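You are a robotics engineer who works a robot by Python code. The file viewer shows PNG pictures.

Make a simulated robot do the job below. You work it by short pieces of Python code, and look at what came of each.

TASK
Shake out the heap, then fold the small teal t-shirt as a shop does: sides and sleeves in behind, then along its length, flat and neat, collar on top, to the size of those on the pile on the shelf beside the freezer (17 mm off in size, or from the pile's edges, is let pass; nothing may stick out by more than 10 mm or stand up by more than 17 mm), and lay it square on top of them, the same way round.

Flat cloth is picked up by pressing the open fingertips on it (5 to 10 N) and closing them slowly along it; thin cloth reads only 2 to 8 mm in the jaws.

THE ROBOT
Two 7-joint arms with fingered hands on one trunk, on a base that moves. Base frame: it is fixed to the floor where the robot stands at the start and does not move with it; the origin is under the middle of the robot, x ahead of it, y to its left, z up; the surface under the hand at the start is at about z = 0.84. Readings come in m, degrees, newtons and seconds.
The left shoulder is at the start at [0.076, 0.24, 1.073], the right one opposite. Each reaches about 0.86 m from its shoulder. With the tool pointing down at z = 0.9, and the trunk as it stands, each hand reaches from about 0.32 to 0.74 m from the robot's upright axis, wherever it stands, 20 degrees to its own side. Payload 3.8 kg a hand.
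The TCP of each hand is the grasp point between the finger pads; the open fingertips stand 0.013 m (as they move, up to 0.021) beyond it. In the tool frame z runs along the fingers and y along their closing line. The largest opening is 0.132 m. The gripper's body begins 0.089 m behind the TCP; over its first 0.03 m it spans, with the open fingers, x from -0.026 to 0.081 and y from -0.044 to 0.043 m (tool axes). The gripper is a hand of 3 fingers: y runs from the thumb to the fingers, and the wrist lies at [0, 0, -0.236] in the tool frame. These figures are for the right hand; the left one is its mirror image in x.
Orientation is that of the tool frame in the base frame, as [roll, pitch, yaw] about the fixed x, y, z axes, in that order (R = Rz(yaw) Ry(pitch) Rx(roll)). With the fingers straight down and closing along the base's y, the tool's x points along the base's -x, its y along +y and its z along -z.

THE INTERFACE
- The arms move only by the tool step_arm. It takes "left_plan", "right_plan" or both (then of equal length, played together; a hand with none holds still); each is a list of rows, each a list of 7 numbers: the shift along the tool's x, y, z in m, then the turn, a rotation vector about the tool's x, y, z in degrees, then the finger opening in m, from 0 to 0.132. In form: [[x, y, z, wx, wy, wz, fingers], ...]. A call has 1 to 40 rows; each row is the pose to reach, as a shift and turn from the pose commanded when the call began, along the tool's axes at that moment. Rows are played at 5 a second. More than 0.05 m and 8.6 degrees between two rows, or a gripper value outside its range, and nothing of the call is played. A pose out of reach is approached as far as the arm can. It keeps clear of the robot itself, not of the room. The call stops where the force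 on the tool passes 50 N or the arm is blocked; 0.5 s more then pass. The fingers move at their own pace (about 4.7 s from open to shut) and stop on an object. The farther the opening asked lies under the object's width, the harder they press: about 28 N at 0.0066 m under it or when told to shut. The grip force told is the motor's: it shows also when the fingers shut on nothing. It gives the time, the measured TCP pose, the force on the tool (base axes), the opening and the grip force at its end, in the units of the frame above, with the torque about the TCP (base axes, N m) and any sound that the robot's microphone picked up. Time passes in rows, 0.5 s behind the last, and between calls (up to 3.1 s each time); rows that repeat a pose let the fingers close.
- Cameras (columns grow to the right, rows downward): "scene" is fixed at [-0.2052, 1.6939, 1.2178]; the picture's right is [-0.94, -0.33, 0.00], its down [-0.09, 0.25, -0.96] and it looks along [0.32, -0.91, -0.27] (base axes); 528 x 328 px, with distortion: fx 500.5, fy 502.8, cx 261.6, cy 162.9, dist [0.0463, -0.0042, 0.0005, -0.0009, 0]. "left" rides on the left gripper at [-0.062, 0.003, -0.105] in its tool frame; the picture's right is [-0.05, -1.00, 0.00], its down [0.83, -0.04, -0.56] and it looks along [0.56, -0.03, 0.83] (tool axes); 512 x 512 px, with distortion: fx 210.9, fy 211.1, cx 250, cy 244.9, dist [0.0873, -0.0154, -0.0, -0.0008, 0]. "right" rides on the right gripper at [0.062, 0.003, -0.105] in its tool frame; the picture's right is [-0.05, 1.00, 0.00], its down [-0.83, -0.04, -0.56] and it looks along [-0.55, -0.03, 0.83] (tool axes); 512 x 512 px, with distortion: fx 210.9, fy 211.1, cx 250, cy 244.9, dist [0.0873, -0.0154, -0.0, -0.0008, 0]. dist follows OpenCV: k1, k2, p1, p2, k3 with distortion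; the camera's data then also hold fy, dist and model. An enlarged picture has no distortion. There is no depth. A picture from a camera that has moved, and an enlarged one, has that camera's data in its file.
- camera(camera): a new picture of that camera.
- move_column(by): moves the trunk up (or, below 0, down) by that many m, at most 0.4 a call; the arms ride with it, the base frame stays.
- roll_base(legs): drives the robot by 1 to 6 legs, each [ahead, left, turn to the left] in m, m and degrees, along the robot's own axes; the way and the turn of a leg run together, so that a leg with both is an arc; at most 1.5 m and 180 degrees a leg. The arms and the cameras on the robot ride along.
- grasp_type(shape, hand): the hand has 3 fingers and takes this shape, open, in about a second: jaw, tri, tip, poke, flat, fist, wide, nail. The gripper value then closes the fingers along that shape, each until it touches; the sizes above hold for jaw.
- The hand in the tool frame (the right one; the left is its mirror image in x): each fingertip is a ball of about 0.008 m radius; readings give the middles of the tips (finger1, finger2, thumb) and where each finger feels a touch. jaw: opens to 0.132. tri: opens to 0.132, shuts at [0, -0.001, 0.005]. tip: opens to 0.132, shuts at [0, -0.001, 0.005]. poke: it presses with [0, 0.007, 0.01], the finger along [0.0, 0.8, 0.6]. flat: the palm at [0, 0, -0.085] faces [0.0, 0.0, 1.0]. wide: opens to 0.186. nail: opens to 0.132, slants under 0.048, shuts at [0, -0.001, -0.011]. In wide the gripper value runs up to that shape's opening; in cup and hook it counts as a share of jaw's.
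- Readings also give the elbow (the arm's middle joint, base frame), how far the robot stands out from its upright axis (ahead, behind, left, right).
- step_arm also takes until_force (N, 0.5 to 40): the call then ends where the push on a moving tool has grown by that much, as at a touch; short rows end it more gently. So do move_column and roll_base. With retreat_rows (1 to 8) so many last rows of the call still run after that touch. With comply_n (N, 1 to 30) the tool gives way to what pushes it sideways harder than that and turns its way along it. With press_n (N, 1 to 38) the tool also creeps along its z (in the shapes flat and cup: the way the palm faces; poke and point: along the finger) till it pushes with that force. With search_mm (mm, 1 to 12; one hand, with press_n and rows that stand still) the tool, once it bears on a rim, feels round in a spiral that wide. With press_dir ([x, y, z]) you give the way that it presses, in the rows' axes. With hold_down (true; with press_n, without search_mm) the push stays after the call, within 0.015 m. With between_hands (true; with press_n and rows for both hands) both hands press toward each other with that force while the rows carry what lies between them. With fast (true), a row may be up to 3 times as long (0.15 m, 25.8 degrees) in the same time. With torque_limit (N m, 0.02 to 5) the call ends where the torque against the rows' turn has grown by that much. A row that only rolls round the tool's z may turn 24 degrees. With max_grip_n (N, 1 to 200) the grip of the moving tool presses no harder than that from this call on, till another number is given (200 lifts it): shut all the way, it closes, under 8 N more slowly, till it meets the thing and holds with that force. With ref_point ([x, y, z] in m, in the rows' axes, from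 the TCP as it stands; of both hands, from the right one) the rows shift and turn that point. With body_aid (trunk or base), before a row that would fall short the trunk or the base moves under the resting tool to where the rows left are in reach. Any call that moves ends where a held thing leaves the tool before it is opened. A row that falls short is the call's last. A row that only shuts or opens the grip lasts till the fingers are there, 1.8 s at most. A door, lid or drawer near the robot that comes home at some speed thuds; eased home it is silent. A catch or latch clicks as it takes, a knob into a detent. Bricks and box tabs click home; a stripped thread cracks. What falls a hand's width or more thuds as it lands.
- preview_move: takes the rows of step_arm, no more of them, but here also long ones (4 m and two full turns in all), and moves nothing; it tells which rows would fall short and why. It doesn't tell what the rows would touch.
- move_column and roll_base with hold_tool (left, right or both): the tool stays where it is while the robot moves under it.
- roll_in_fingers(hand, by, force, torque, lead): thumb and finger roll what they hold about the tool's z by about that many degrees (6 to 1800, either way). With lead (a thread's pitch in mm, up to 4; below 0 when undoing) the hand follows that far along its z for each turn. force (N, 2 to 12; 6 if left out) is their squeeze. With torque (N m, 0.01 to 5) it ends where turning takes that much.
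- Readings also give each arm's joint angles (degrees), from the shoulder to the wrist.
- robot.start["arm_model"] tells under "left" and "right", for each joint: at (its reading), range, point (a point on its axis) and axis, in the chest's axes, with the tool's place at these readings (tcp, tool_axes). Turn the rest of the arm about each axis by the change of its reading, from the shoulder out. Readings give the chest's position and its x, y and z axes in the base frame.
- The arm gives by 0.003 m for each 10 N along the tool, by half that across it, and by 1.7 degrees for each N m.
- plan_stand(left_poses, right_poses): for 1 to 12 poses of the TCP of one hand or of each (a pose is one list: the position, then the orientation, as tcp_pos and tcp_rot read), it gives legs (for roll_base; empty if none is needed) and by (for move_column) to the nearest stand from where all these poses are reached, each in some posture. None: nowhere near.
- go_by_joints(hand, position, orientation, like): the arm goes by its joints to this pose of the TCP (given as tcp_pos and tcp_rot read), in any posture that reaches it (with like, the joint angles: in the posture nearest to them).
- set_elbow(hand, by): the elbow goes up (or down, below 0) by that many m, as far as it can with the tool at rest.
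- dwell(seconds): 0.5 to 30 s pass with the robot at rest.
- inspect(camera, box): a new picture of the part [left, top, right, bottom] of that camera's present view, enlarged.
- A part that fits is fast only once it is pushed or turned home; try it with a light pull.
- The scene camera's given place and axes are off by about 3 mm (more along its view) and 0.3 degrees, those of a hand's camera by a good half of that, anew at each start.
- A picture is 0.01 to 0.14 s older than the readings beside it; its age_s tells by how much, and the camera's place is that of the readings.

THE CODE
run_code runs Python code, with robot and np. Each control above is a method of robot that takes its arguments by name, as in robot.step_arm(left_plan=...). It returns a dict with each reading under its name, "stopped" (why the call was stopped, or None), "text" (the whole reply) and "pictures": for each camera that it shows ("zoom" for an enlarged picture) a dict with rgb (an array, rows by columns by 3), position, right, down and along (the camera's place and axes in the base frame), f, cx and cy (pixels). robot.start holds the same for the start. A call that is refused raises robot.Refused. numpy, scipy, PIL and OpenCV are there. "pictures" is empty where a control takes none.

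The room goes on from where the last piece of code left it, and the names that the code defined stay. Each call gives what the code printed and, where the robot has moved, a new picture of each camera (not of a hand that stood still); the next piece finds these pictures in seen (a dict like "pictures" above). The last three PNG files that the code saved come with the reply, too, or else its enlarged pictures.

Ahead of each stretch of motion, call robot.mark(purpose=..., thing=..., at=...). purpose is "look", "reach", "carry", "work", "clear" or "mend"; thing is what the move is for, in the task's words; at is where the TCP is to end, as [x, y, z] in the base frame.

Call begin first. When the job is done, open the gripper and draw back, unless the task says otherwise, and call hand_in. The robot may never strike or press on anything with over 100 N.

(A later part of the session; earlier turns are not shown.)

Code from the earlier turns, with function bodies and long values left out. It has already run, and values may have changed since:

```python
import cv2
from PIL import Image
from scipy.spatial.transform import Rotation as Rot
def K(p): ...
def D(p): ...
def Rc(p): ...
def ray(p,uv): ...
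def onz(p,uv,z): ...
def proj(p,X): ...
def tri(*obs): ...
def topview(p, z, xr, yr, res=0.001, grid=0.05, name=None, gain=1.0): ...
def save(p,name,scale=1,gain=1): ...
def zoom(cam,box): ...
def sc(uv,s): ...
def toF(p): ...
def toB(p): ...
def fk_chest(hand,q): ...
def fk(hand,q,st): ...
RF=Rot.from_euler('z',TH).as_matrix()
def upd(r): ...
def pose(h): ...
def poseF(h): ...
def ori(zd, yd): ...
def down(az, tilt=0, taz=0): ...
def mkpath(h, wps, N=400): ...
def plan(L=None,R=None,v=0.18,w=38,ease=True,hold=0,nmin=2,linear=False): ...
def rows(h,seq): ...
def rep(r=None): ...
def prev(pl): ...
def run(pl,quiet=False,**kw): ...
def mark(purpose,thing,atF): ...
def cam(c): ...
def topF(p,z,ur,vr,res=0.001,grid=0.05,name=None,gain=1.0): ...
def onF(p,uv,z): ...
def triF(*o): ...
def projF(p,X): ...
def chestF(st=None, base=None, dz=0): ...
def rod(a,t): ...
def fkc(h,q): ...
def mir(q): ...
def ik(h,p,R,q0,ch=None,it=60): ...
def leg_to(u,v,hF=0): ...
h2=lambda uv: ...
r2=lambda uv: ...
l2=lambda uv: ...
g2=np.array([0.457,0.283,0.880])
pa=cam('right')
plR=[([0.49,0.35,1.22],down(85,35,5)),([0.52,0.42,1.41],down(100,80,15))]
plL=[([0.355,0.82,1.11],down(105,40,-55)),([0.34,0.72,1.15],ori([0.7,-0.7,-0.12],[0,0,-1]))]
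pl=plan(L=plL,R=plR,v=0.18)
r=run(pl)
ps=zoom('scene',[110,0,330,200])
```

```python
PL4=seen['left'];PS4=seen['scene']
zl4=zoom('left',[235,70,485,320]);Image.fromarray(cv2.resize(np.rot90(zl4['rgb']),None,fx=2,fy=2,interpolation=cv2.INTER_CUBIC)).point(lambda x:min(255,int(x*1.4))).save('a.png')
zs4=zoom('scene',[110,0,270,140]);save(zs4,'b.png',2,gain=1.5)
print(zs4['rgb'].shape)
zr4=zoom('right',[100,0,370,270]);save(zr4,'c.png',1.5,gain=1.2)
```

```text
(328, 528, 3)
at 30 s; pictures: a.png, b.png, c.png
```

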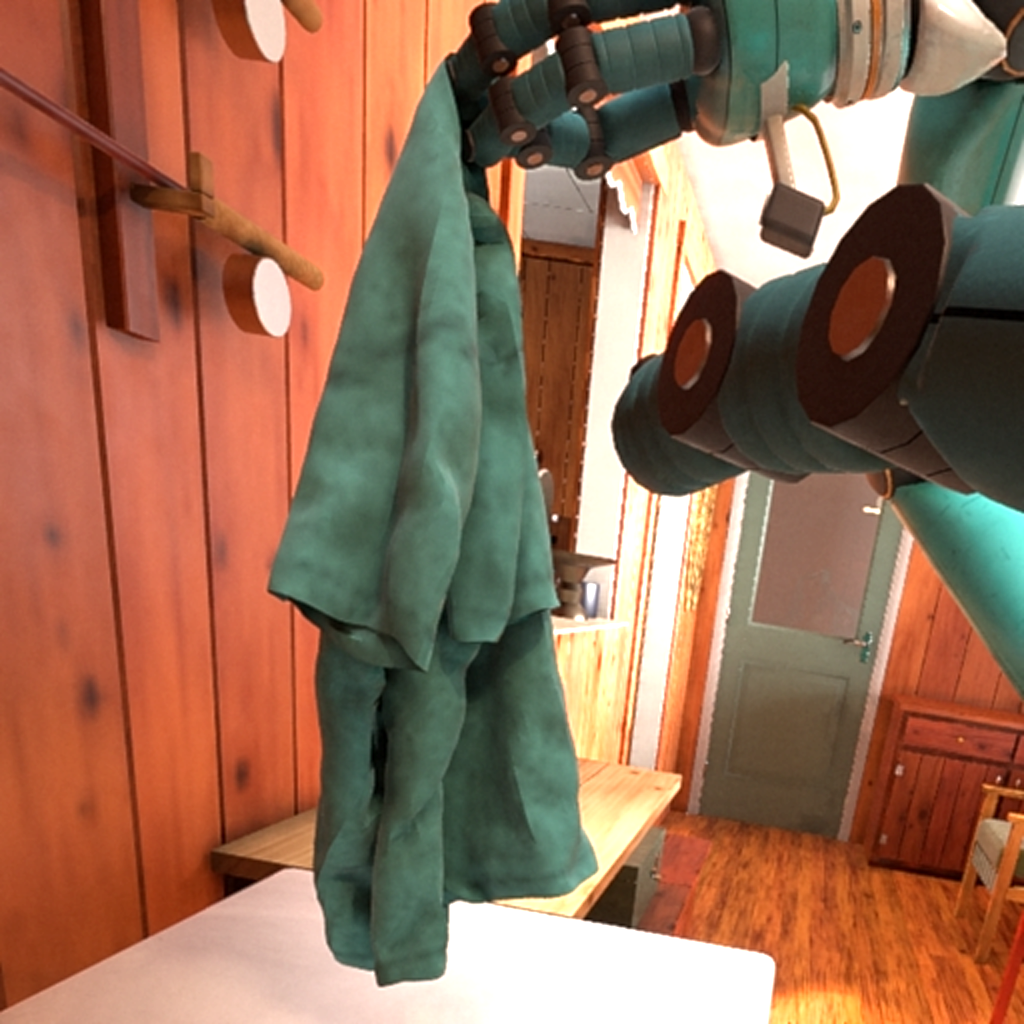

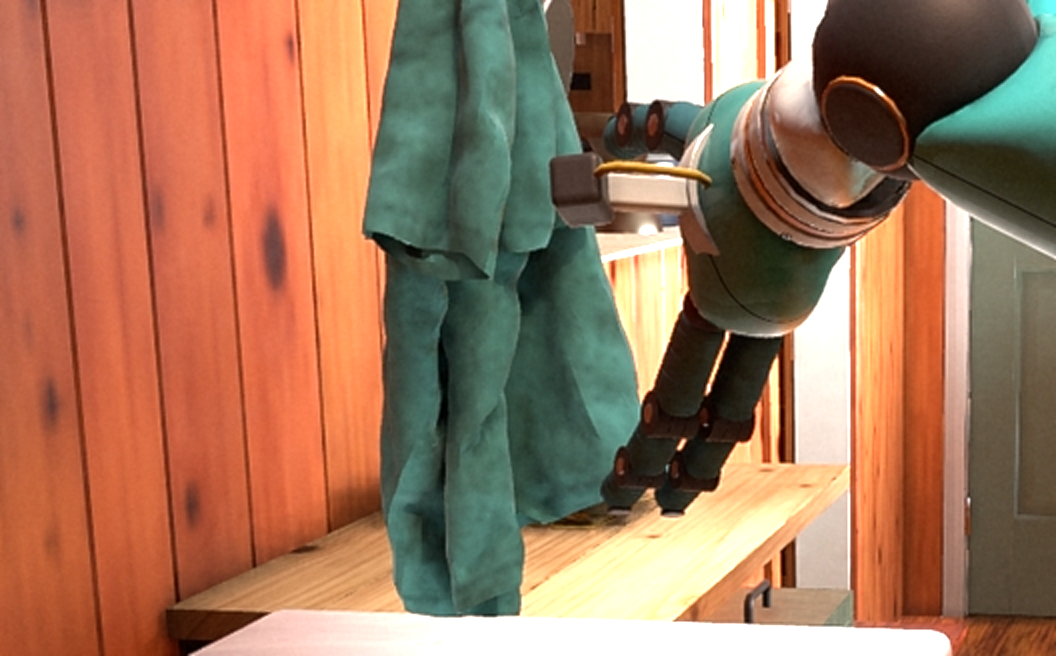

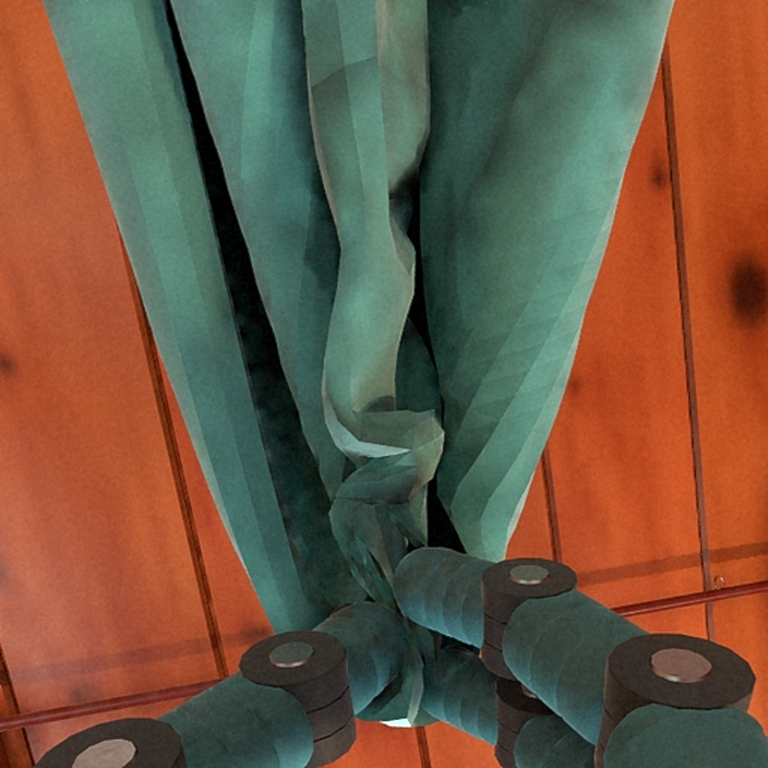

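```python
def show(p,name,k=0,scale=2,gain=1.4):
    im=np.rot90(p['rgb'],k);im=cv2.resize(np.ascontiguousarray(im),None,fx=scale,fy=scale,interpolation=cv2.INTER_CUBIC)
    Image.fromarray(np.clip(im.astype(float)*gain,0,255).astype(np.uint8)).save(name)
za=zoom('left',[305,125,405,225]);show(za,'a.png',1,2,1.8)
zb=zoom('left',[385,135,485,235]);show(zb,'b.png',1,2,1.8)
zc=zoom('scene',[135,0,225,60]);show(zc,'c.png',0,2,1.8)
```

```text
at 30 s; pictures: a.png, b.png, c.png
```

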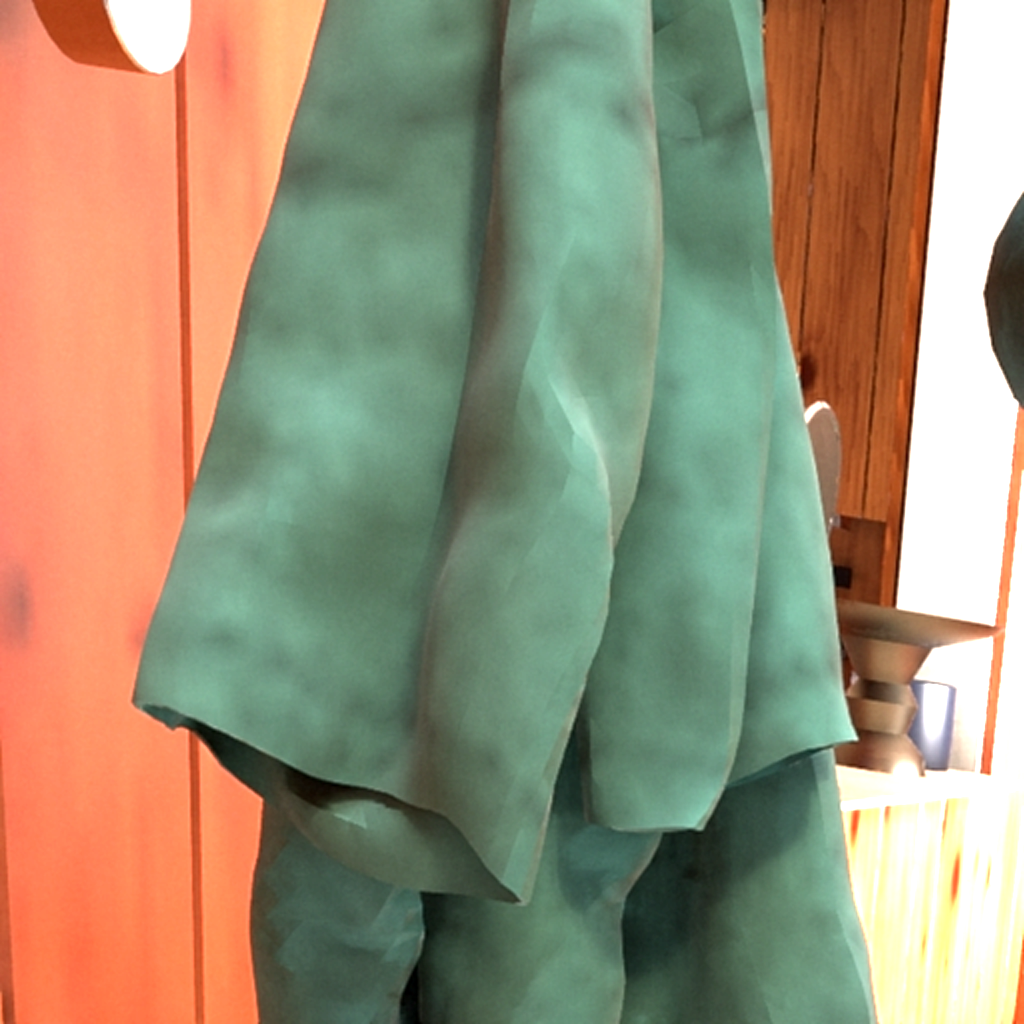

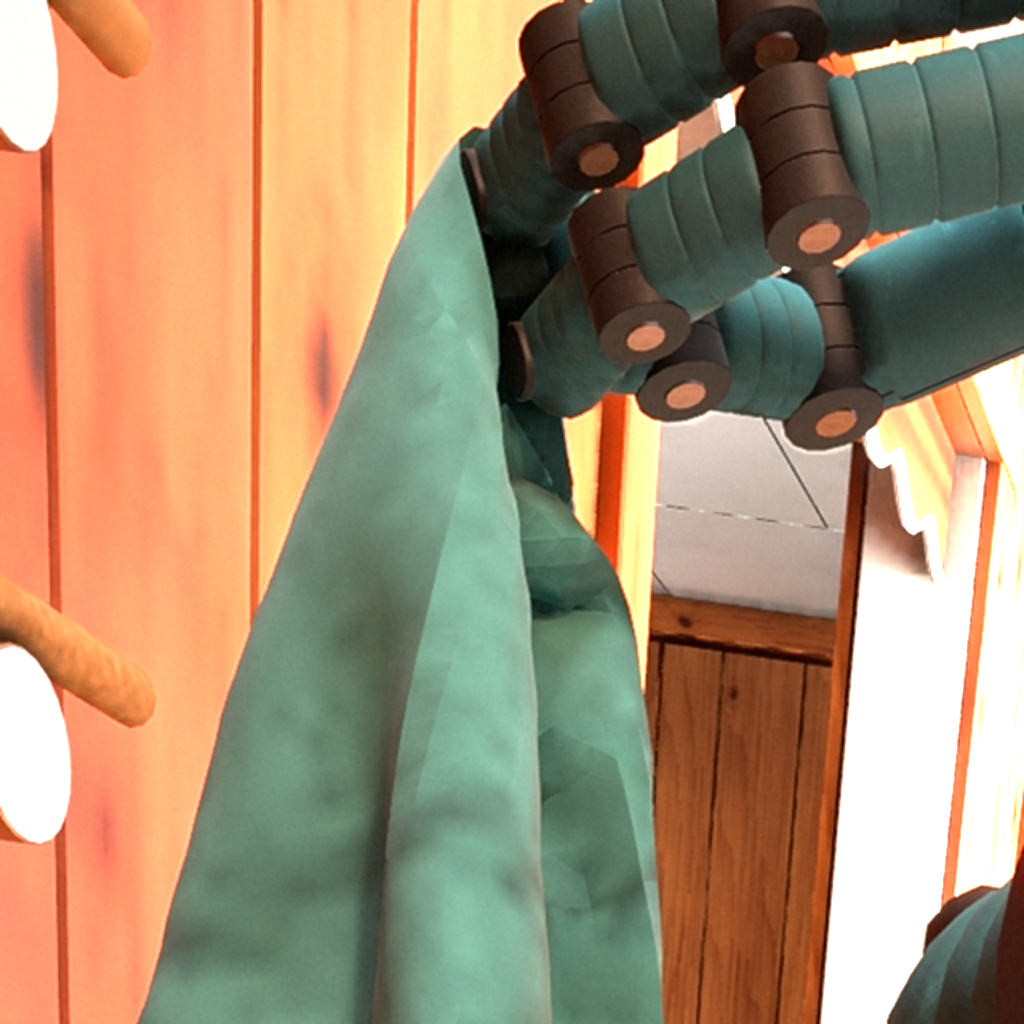

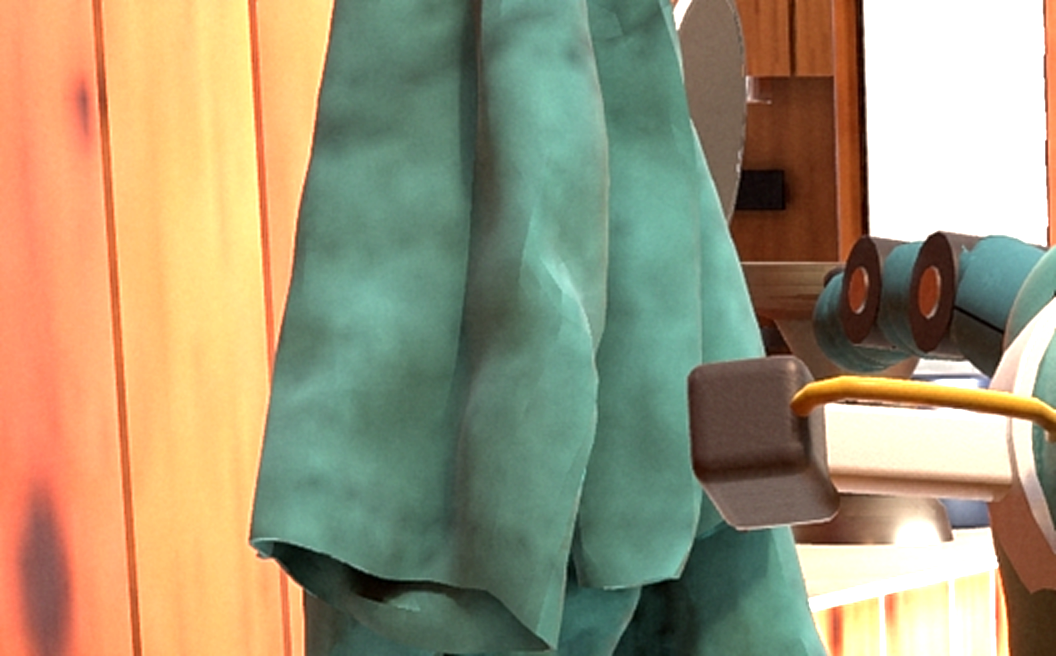

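```python
def okprev(pl,show=True):
    assert len(list(pl.values())[0])<=40
    r=robot.preview_move(**{h+'_plan':rows(h,s_) for h,s_ in pl.items()})
    t=r['text'].split('\n')
    good='every row is in reach' in r['text']
    if show or not good: print(len(list(pl.values())[0]),'rows:',[x for x in t if 'fingertips at' not in x])
    return good
def go(pl,**kw):
    if not okprev(pl,False): raise RuntimeError('not in reach')
    return run(pl,**kw)
def Rz(a): return Rot.from_euler('z',a,degrees=True).as_matrix()
pA,RA=poseF('right')
zs4=zoom('scene',[110,0,270,140]); zl4=zoom('left',[235,70,485,320])
pl=plan(R=[(pA+[0.01,0,0],Rz(65)@RA)],w=35)
mark('work','shake out the heap: turn the hanging t-shirt',pA)
r=go(pl)
```

```text
left F [0.3464 0.7609 1.1337] z [ 0.59 -0.71 -0.39] y [-0.14  0.39 -0.91] w 0.1317 ff 0.1 f [-2.1, -0.3, 1.2] q [139.2, 146.7, -87.2, 132.7, -33.4, 55.4, -44.8]
right F [0.5207 0.3994 1.3587] z [ 0.21  0.9  -0.39] y [-0.96  0.27  0.11] w 0.0 ff 28.2 f [-0.6, -0.4, -0.5] q [128.8, 62.7, -40.0, 71.7, 125.6, -76.8, -102.1]
stopped: None t 32.9
at 33 s; pictures: scene, right, 048_zoom.png, 049_zoom.png
```

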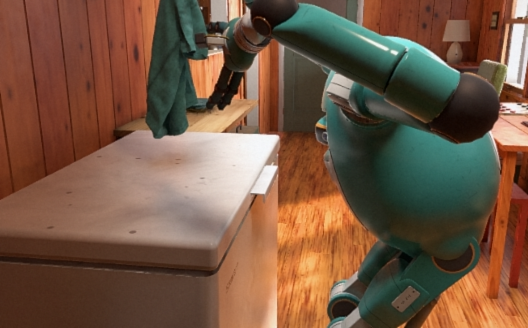

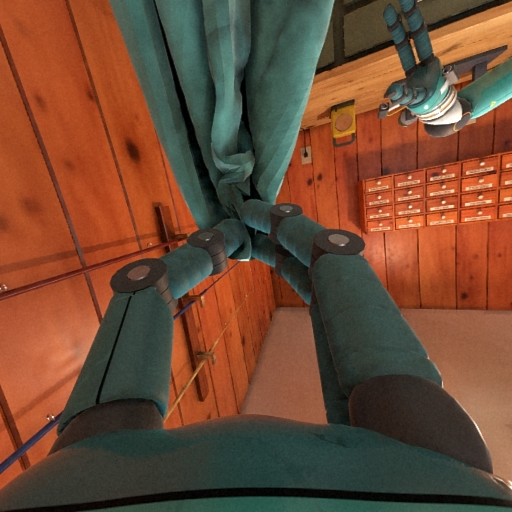

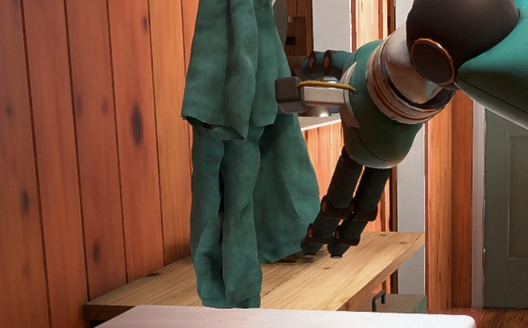

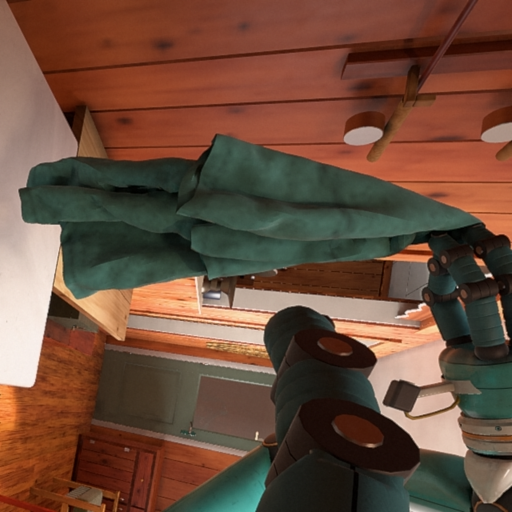

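```python
zl5=zoom('left',[235,60,485,310]);show(zl5,'a.png',1,2,1.6)
zs5=zoom('scene',[110,0,270,140]);show(zs5,'b.png',0,2,1.6)
```

```text
at 34 s; pictures: a.png, b.png
```

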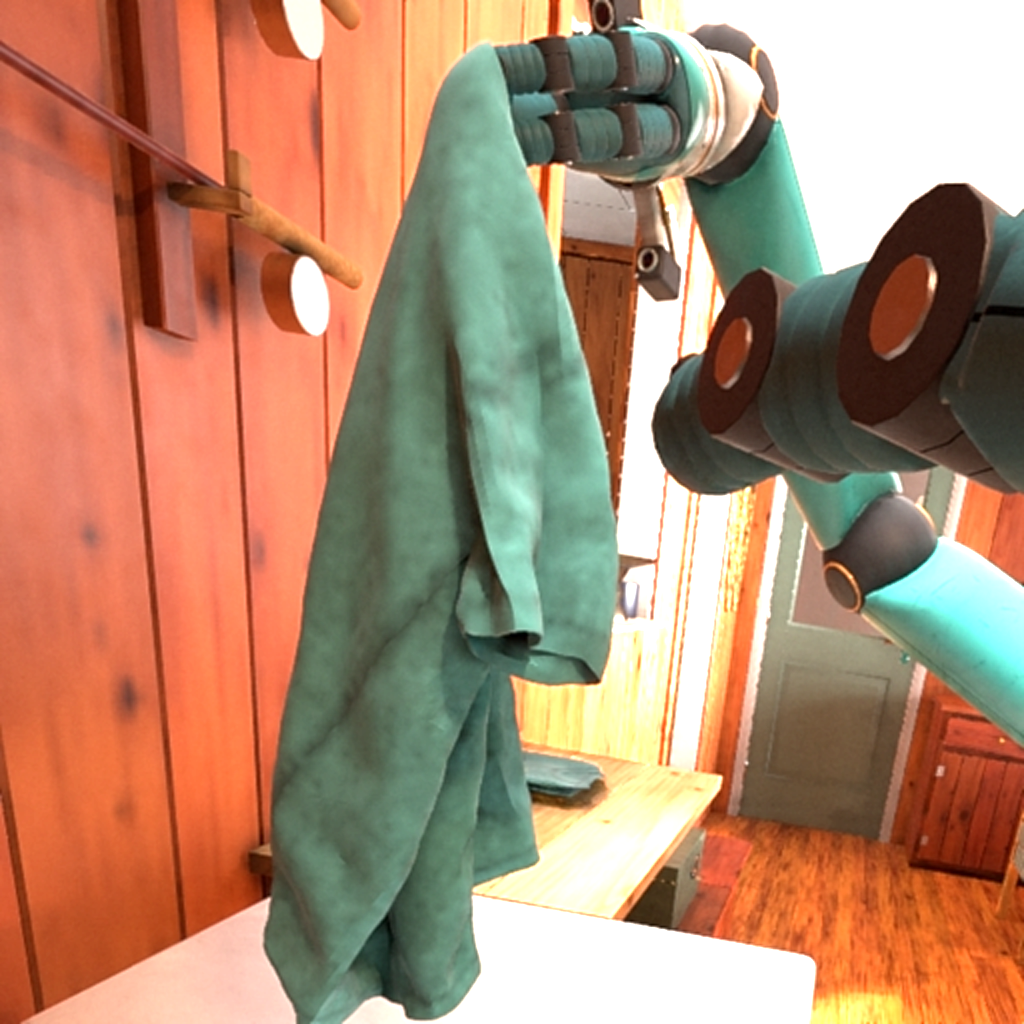

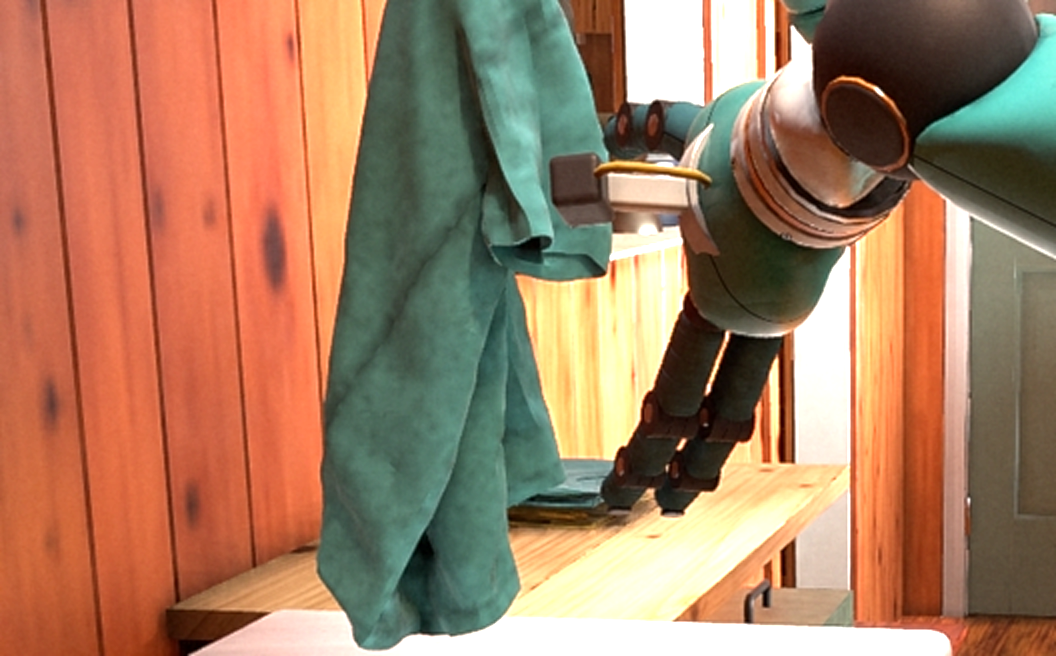

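```python
za=zoom('right',[160,100,320,260]);show(za,'a.png',2,2,1.8)
zb=zoom('right',[110,0,350,240]);show(zb,'b.png',2,2,1.6)
zc=zoom('left',[345,125,485,265]);show(zc,'c.png',1,2,1.6)
```

```text
at 34 s; pictures: a.png, b.png, c.png
```

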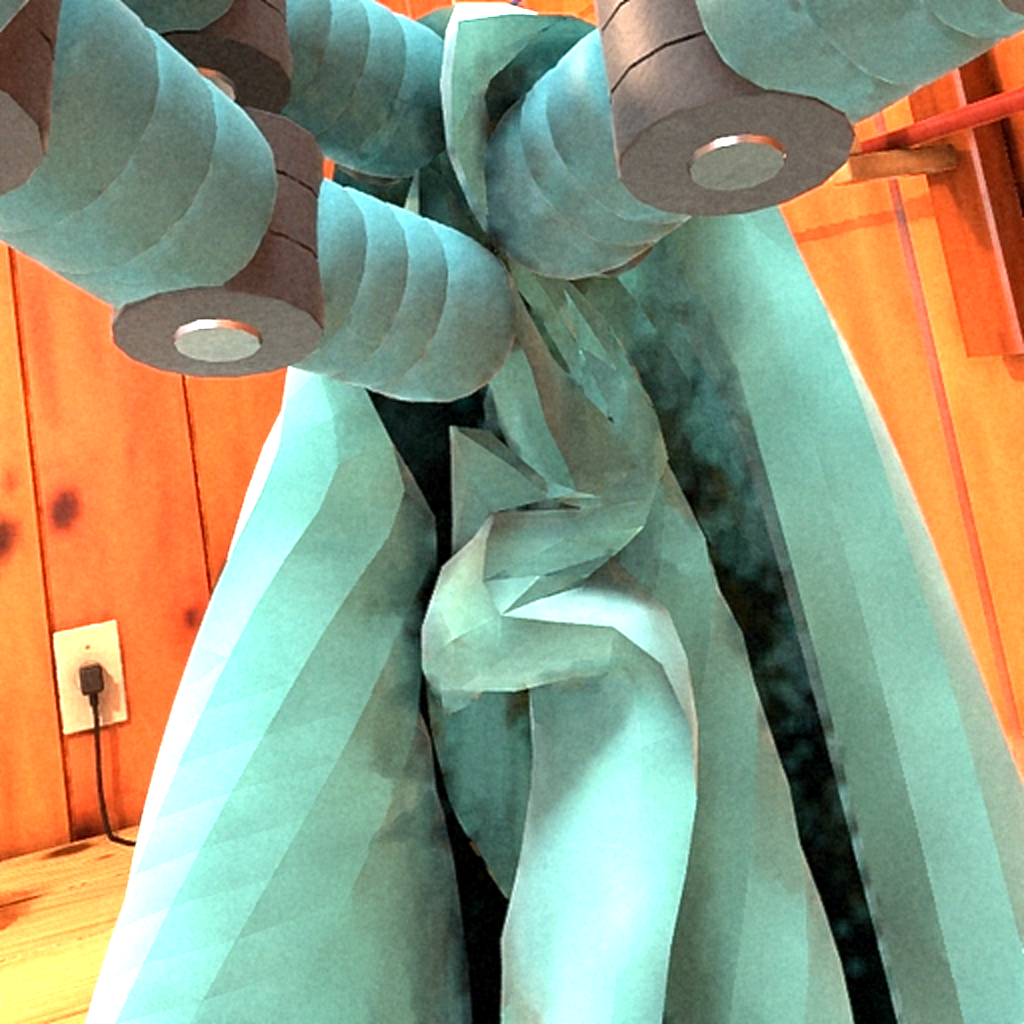

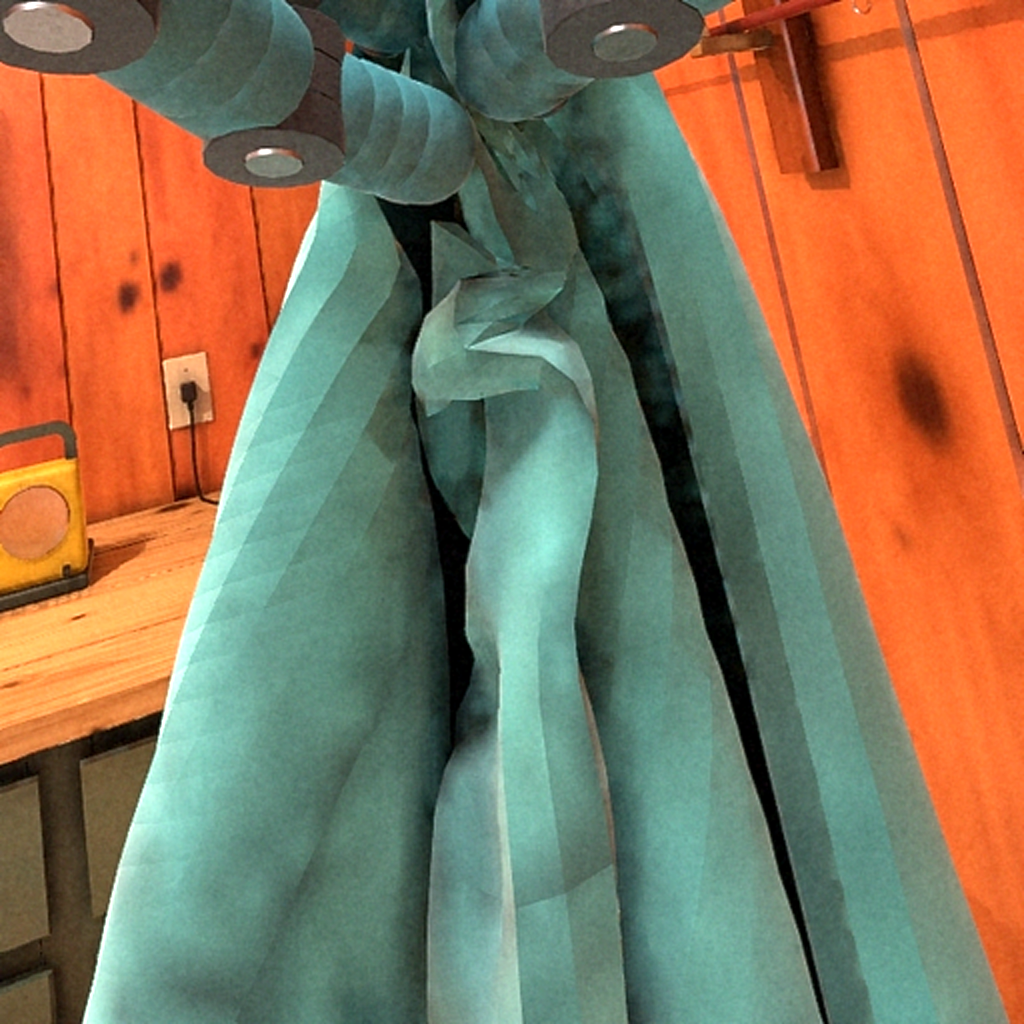

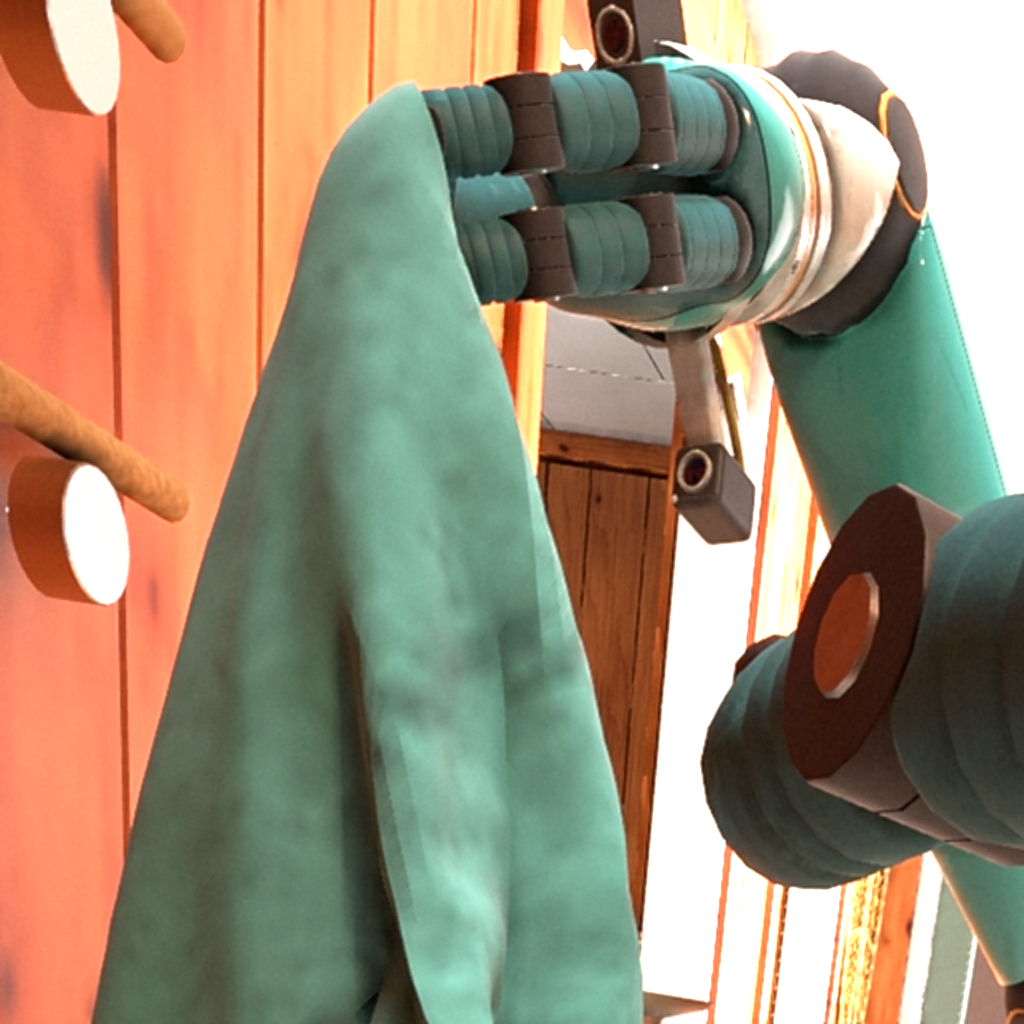

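```python
pB,RB=poseF('right')
def moved(p,pA,RA,pB,RB):
    # picture taken with the carrier at (pA,RA), as it would stand with the carrier at (pB,RB)
    M=RB@RA.T;q=dict(p);q['position']=toB(M@(toF(p['position'])-pA)+pB)
    for k in('right','down','along'): q[k]=toB(M@toF(p[k]))
    return q
def unrot(uv,k=1,s=2,n=512):
    x,y=sc(uv,s)
    return {0:(x,y),1:(n-1-y,x),2:(n-1-x,n-1-y),3:(y,n-1-x)}[k]
m4=moved(zl4,pA,RA,pB,RB)
print('cuff top',triF((m4,unrot((428,669))),(zl5,unrot((600,682)))))
print('cuff low',triF((m4,unrot((270,591))),(zl5,unrot((540,635)))))
print('shoulder',triF((m4,unrot((455,490))),(zl5,unrot((616,520)))))
print('seam mid',triF((m4,unrot((459,550))),(zl5,unrot((616,570)))))
print('hem low',triF((m4,unrot((380,985))),(zl5,unrot((430,1018)))))
print('far corner',triF((m4,unrot((597,868))),(zl5,unrot((538,858)))))
print(pB)
```

```text
cuff top (array([0.4535, 0.4218, 1.1231]), [0.0007, 0.0007])
cuff low (array([0.4639, 0.4861, 1.1461]), [0.0008, 0.0008])
shoulder (array([0.4549, 0.4133, 1.1971]), [0.0009, 0.0009])
seam mid (array([0.4534, 0.4107, 1.1747]), [0.0002, 0.0002])
hem low (array([0.5284, 0.4394, 0.9288]), [0.0012, 0.0012])
far corner (array([0.5119, 0.3222, 1.0032]), [0.0107, 0.0107])
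[0.5207 0.3994 1.3587]
at 34 s; pictures: none, as the robot has not moved
```

```python
def hor(azim,pitch,roll):
    # tool points to azimuth azim, pitched down by pitch; roll=0: tool y is level and to the left of the pointing direction
    a=np.radians(azim);p=np.radians(pitch)
    R=ori([np.cos(a)*np.cos(p),np.sin(a)*np.cos(p),-np.sin(p)],[-np.sin(a),np.cos(a),0])
    return R@Rz(roll)
qL0=[94,72,-60,119,-89,92,69]
ch=chestF()
def track(h,poses,q):
    for p,R in poses:
        q,e,er,el=ik(h,p,R,q,ch);print(h,np.round(p,2),q.round(0),round(e,3),round(er,1),el.round(2))
    return q
for roll in (0,180):
    print('roll',roll,hor(-45,10,roll)[:,0].round(2))
    q=track('left',[([0.45,0.62,0.9],down(180 if roll else 0)),([0.45,0.62,1.2],down(180 if roll else 0,40,-60)),([0.48,0.45,1.22],hor(-45,10,roll)),([0.41,0.52,1.22],hor(-45,10,roll)),([0.45,0.55,1.42],hor(-45,10,roll)),([0.38,0.60,1.3],hor(-60,35,roll))],qL0 if roll else [94,72,-60,119,-89,92,-111])
for roll in (0,180):
    print('roll',roll,hor(45,10,roll)[:,0].round(2))
    q=track('right',[([0.45,0.3,0.9],down(0 if roll else 180)),([0.45,0.3,1.2],down(0 if roll else 180,40,60)),([0.48,0.47,1.22],hor(45,10,roll)),([0.38,0.32,1.3],hor(60,35,roll))],[109,76,-80,119,96,-82,60 if roll else -110])
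```

```text
roll 0 [-0.12  0.12 -0.98]
left [0.45 0.62 0.9 ] [ 114.   70.  -76.  114.  -80.   87. -110.] 0.0 0.0 [0.32 0.89 1.15]
left [0.45 0.62 1.2 ] [ 125.   88.  -50.  106.  -57.   83. -120.] 0.0 0.0 [0.23 0.95 1.21]
left [0.48 0.45 1.22] [ 114.   71.  -45.  132. -124.   55.  -28.] 0.0 0.0 [0.31 0.9  1.16]
left [0.41 0.52 1.22] [  90.   56.   -0.  143. -112.   86.  -43.] 0.003 0.4 [0.34 0.88 1.05]
left [0.45 0.55 1.42] [125.  68. -18. 105. -93.  79. -57.] 0.0 0.0 [0.31 0.88 1.21]
left [0.38 0.6  1.3 ] [121.  87. -26. 109. -56.  83. -77.] 0.0 0.0 [0.23 0.95 1.21]
roll 180 [ 0.12 -0.12  0.98]
left [0.45 0.62 0.9 ] [113.  70. -76. 114. -80.  87.  70.] 0.0 0.0 [0.32 0.89 1.15]
left [0.45 0.62 1.2 ] [127.  89. -52. 106. -56.  82.  60.] 0.0 0.0 [0.23 0.95 1.21]
left [0.48 0.45 1.22] [ 109.   67.  -38.  132. -124.   60.  149.] 0.0 0.0 [0.32 0.89 1.14]
left [0.41 0.52 1.22] [  90.   56.   -0.  143. -112.   86.  137.] 0.003 0.4 [0.34 0.88 1.05]
left [0.45 0.55 1.42] [125.  68. -18. 105. -94.  79. 123.] 0.0 0.0 [0.31 0.88 1.21]
left [0.38 0.6  1.3 ] [122.  88. -27. 109. -55.  83. 103.] 0.0 0.0 [0.23 0.95 1.21]
roll 0 [-0.12 -0.12 -0.98]
right [0.45 0.3  0.9 ] [ 120.   69.  -84.  114.  102.  -83. -110.] 0.0 0.0 [0.32 0.03 1.17]
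right [0.45 0.3  1.2 ] [ 124.   86.  -48.  106.  122.  -83. -119.] 0.0 0.0 [ 0.24 -0.03  1.21]
right [0.48 0.47 1.22] [114.  69. -45. 131.  55. -56. -28.] 0.0 0.0 [0.32 0.02 1.16]
right [0.38 0.32 1.3 ] [121.  85. -25. 109. 123. -83. -76.] 0.0 0.0 [ 0.23 -0.03  1.2 ]
roll 180 [0.12 0.12 0.98]
right [0.45 0.3  0.9 ] [120.  69. -85. 114. 102. -83.  70.] 0.0 0.0 [0.32 0.03 1.17]
right [0.45 0.3  1.2 ] [126.  87. -51. 106. 123. -82.  61.] 0.0 0.0 [ 0.23 -0.03  1.21]
right [0.48 0.47 1.22] [109.  66. -39. 131.  55. -60. 149.] 0.0 0.0 [0.33 0.03 1.14]
right [0.38 0.32 1.3 ] [119.  83. -22. 109. 121. -85. 106.] 0.0 0.0 [ 0.24 -0.03  1.2 ]
at 34 s; pictures: none, as the robot has not moved
```

```python
def eulerB(RFm): return [float(x) for x in Rot.from_matrix(RF@RFm).as_euler('xyz',degrees=True)]
def gbj(h,p,R,like):
    r=upd(robot.go_by_joints(hand=h,position=[float(x) for x in toB(p)],orientation=eulerB(R),like=[float(x) for x in like]));rep(r);return r
pl=plan(R=[([0.55,0.385,1.36],Rz(-48)@RB)],w=35)
mark('work','shake out the heap: turn a shoulder to the left hand',[0.55,0.385,1.36])
r=go(pl)
RL=hor(-58,20,180);pre=np.array([0.517,0.445,1.215])-0.15*RL[:,2]
q=track('left',[(pre,RL)],[122,88,-27,109,-55,83,103])
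mark('reach','shoulder of the t-shirt',pre)
r=gbj('left',pre,RL,q)
```

```text
left F [0.3465 0.7609 1.1336] z [ 0.59 -0.71 -0.39] y [-0.14  0.39 -0.91] w 0.1317 ff 0.1 f [-2.1, -0.2, 1.3] q [139.3, 146.6, -87.1, 132.6, -33.4, 55.4, -44.8]
right F [0.55   0.3844 1.3603] z [ 0.81  0.45 -0.39] y [-0.44  0.89  0.11] w 0.0 ff 27.7 f [-0.2, -0.5, -0.6] q [143.9, 68.7, -58.0, 95.6, 84.6, -72.3, -42.9]
stopped: None t 35.9
left [0.44 0.56 1.27] [105.  92. -27. 119. -64.  53. 101.] 0.0 0.0 [0.22 0.97 1.17]
left F [0.4426 0.5652 1.2668] z [ 0.5  -0.8  -0.34] y [-0.85 -0.53  0.  ] w 0.1317 ff 0.0 f [-2.3, -0.2, 1.2] q [106.4, 92.3, -29.0, 118.5, -63.5, 52.7, 100.9]
right F [0.5505 0.3848 1.3601] z [ 0.8   0.45 -0.39] y [-0.44  0.89  0.11] w 0.0 ff 27.5 f [-0.3, -0.8, -1.0] q [143.7, 68.7, -58.0, 95.6, 84.7, -72.2, -43.0]
stopped: None t 39.5
at 40 s; pictures: scene, right, left
```

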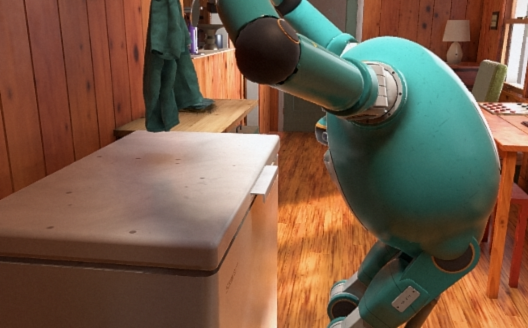

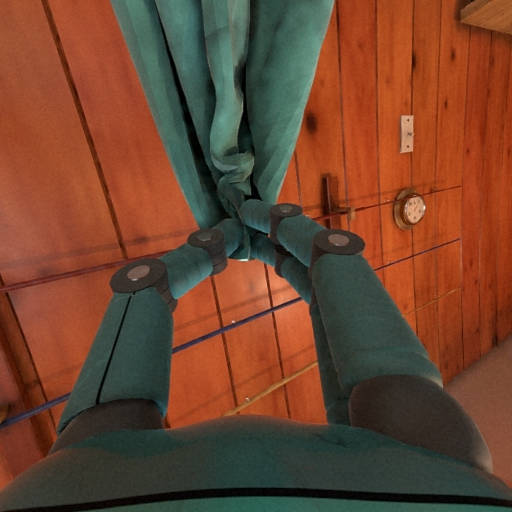

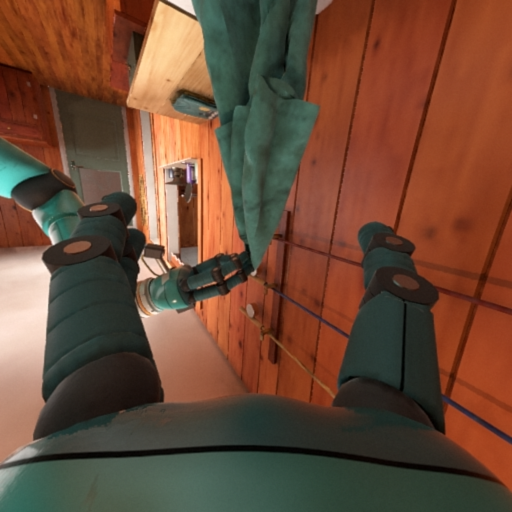

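```python
zl6=zoom('left',[160,60,370,270]);show(zl6,'a.png',2,2,1.6)
zs6=zoom('scene',[120,0,230,70]);show(zs6,'b.png',0,2,1.8)
pC,RC=poseF('right')
for X in ([0.4535,0.4218,1.1231],[0.4549,0.4133,1.1971]):
    Y=RC@RB.T@(np.array(X)-pB)+pC;print(Y,(511-projF(zl6,Y))*2,projF(zs6,Y)*2)
```

```text
[0.5209 0.4504 1.1248] [537.8176 967.6129] [553.7295 568.7747]
[0.5159 0.4434 1.1988] [592.8736 592.5394] [567.8743 285.683 ]
at 40 s; pictures: a.png, b.png
```

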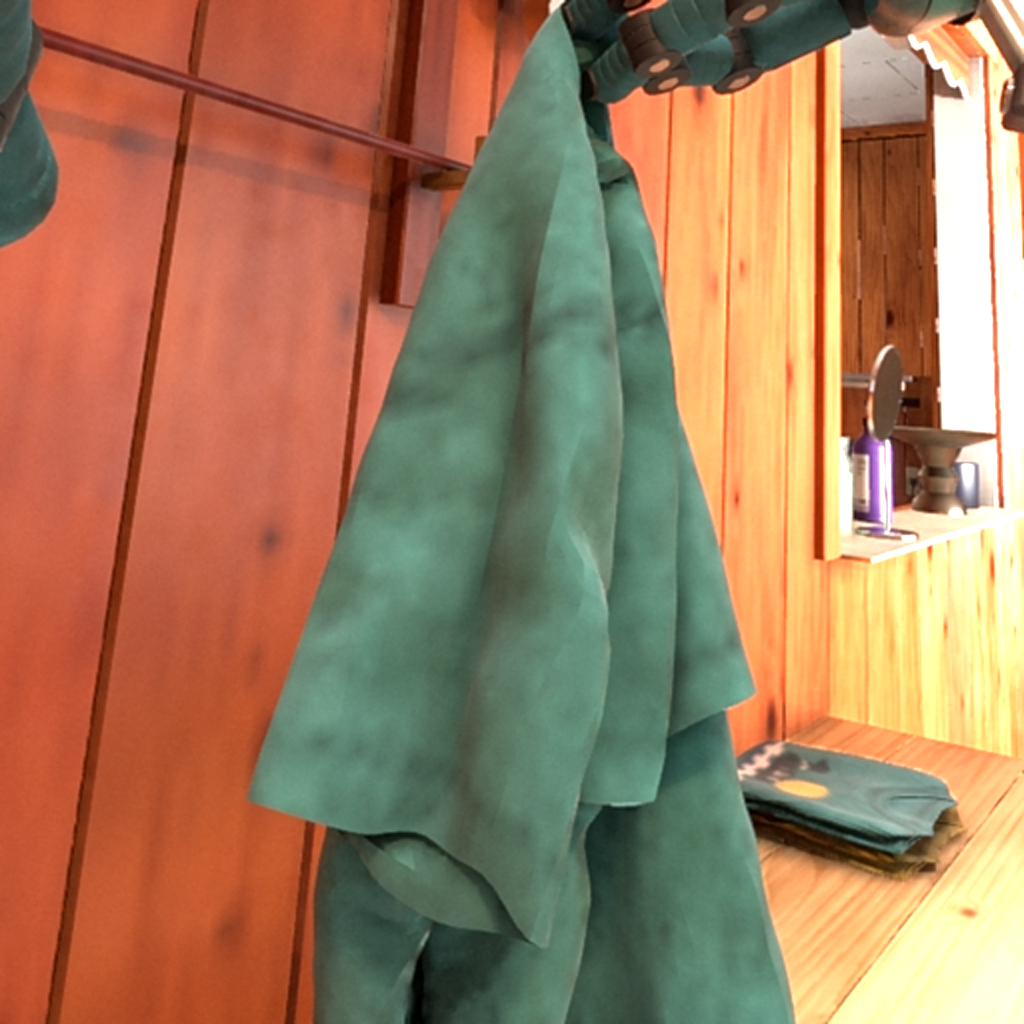

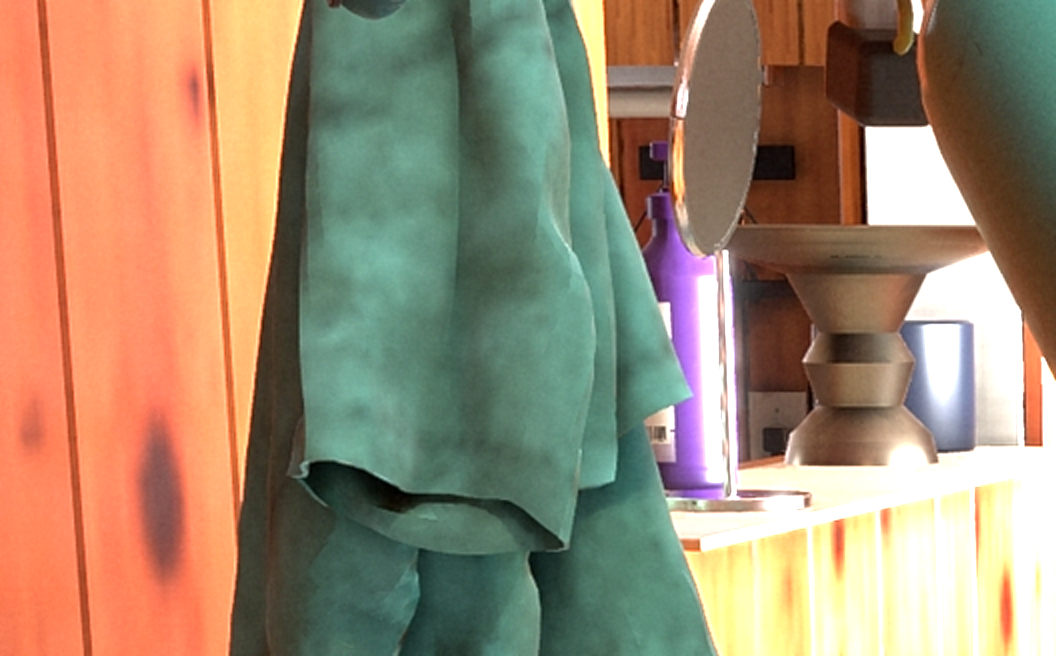

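```python
m5=moved(zl5,pB,RB,pC,RC);m4=moved(zl4,pA,RA,pC,RC)
pL,RLm=poseF('left')
def intool(X): return RLm.T@(X-pL)
for nm,o in [('cuff top',[(zl6,unrot((543,948),2)),(zs6,sc((566,548),2)),(m5,unrot((600,682)))]),
             ('2nd sleeve',[(zl6,unrot((655,801),2)),(zs6,sc((614,482),2))]),
             ('2nd corner',[(zl6,unrot((754,694),2)),(zs6,sc((691,397),2))]),
             ('cuff low',[(zl6,unrot((250,799),2)),(zs6,sc((305,461),2)),(m5,unrot((540,635)))]),
             ('shoulder',[(zl6,unrot((597,572),2)),(zs6,sc((572,252),2)),(m5,unrot((615,510)))]),
             ('above',[(zl6,unrot((570,480),2)),(m5,unrot((607,462)))])]:
    X,e=triF(*o);print(nm,X,e,intool(X))
```

```text
cuff top [0.5196 0.4488 1.1275] [0.0014, 0.0033, 0.0036] [-0.0829 -0.0045  0.1789]
2nd sleeve [0.5174 0.407  1.1459] [0.0004, 0.0004] [-0.0539  0.0196  0.2048]
2nd corner [0.5022 0.3819 1.1681] [0.0006, 0.0006] [-0.0286  0.046   0.2097]
cuff low [0.5761 0.4856 1.1516] [0.0016, 0.0031, 0.0046] [-0.0604 -0.0718  0.1693]
shoulder [0.5156 0.4418 1.2044] [0.0012, 0.0033, 0.0022] [-0.0094  0.0031  0.1561]
above [0.5238 0.4434 1.2221] [0.001, 0.001] [ 0.0083 -0.0047  0.1528]
at 40 s; pictures: none, as the robot has not moved
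```

```python
g=pL+RLm@np.array([0.006,-0.001,0.168])
pl=plan(L=[(pL+RLm@np.array([0.004,-0.001,0.125]),RL,0.05),(g,RL,0.044)],v=0.05)
mark('reach','shoulder of the t-shirt',g)
r=go(pl)
za=zoom('left',[130,110,370,350]);show(za,'a.png',2,1.5,1.6)
zb=zoom('scene',[120,0,230,70]);show(zb,'b.png',0,1.5,1.8)
```

```text
left F [0.5277 0.4294 1.2141] z [ 0.5  -0.79 -0.34] y [-0.85 -0.53 -0.01] w 0.044 ff 0.0 f [-2.1, -0.4, 1.4] q [114.4, 65.3, -46.2, 110.9, -94.8, 49.5, 115.5]
right F [0.55   0.3852 1.3603] z [ 0.8   0.45 -0.39] y [-0.44  0.89  0.11] w 0.0 ff 28.2 f [-0.5, -1.0, -0.7] q [143.7, 68.7, -58.0, 95.6, 84.7, -72.2, -43.0]
stopped: None t 44.4
at 45 s; pictures: scene, left, a.png, b.png
```

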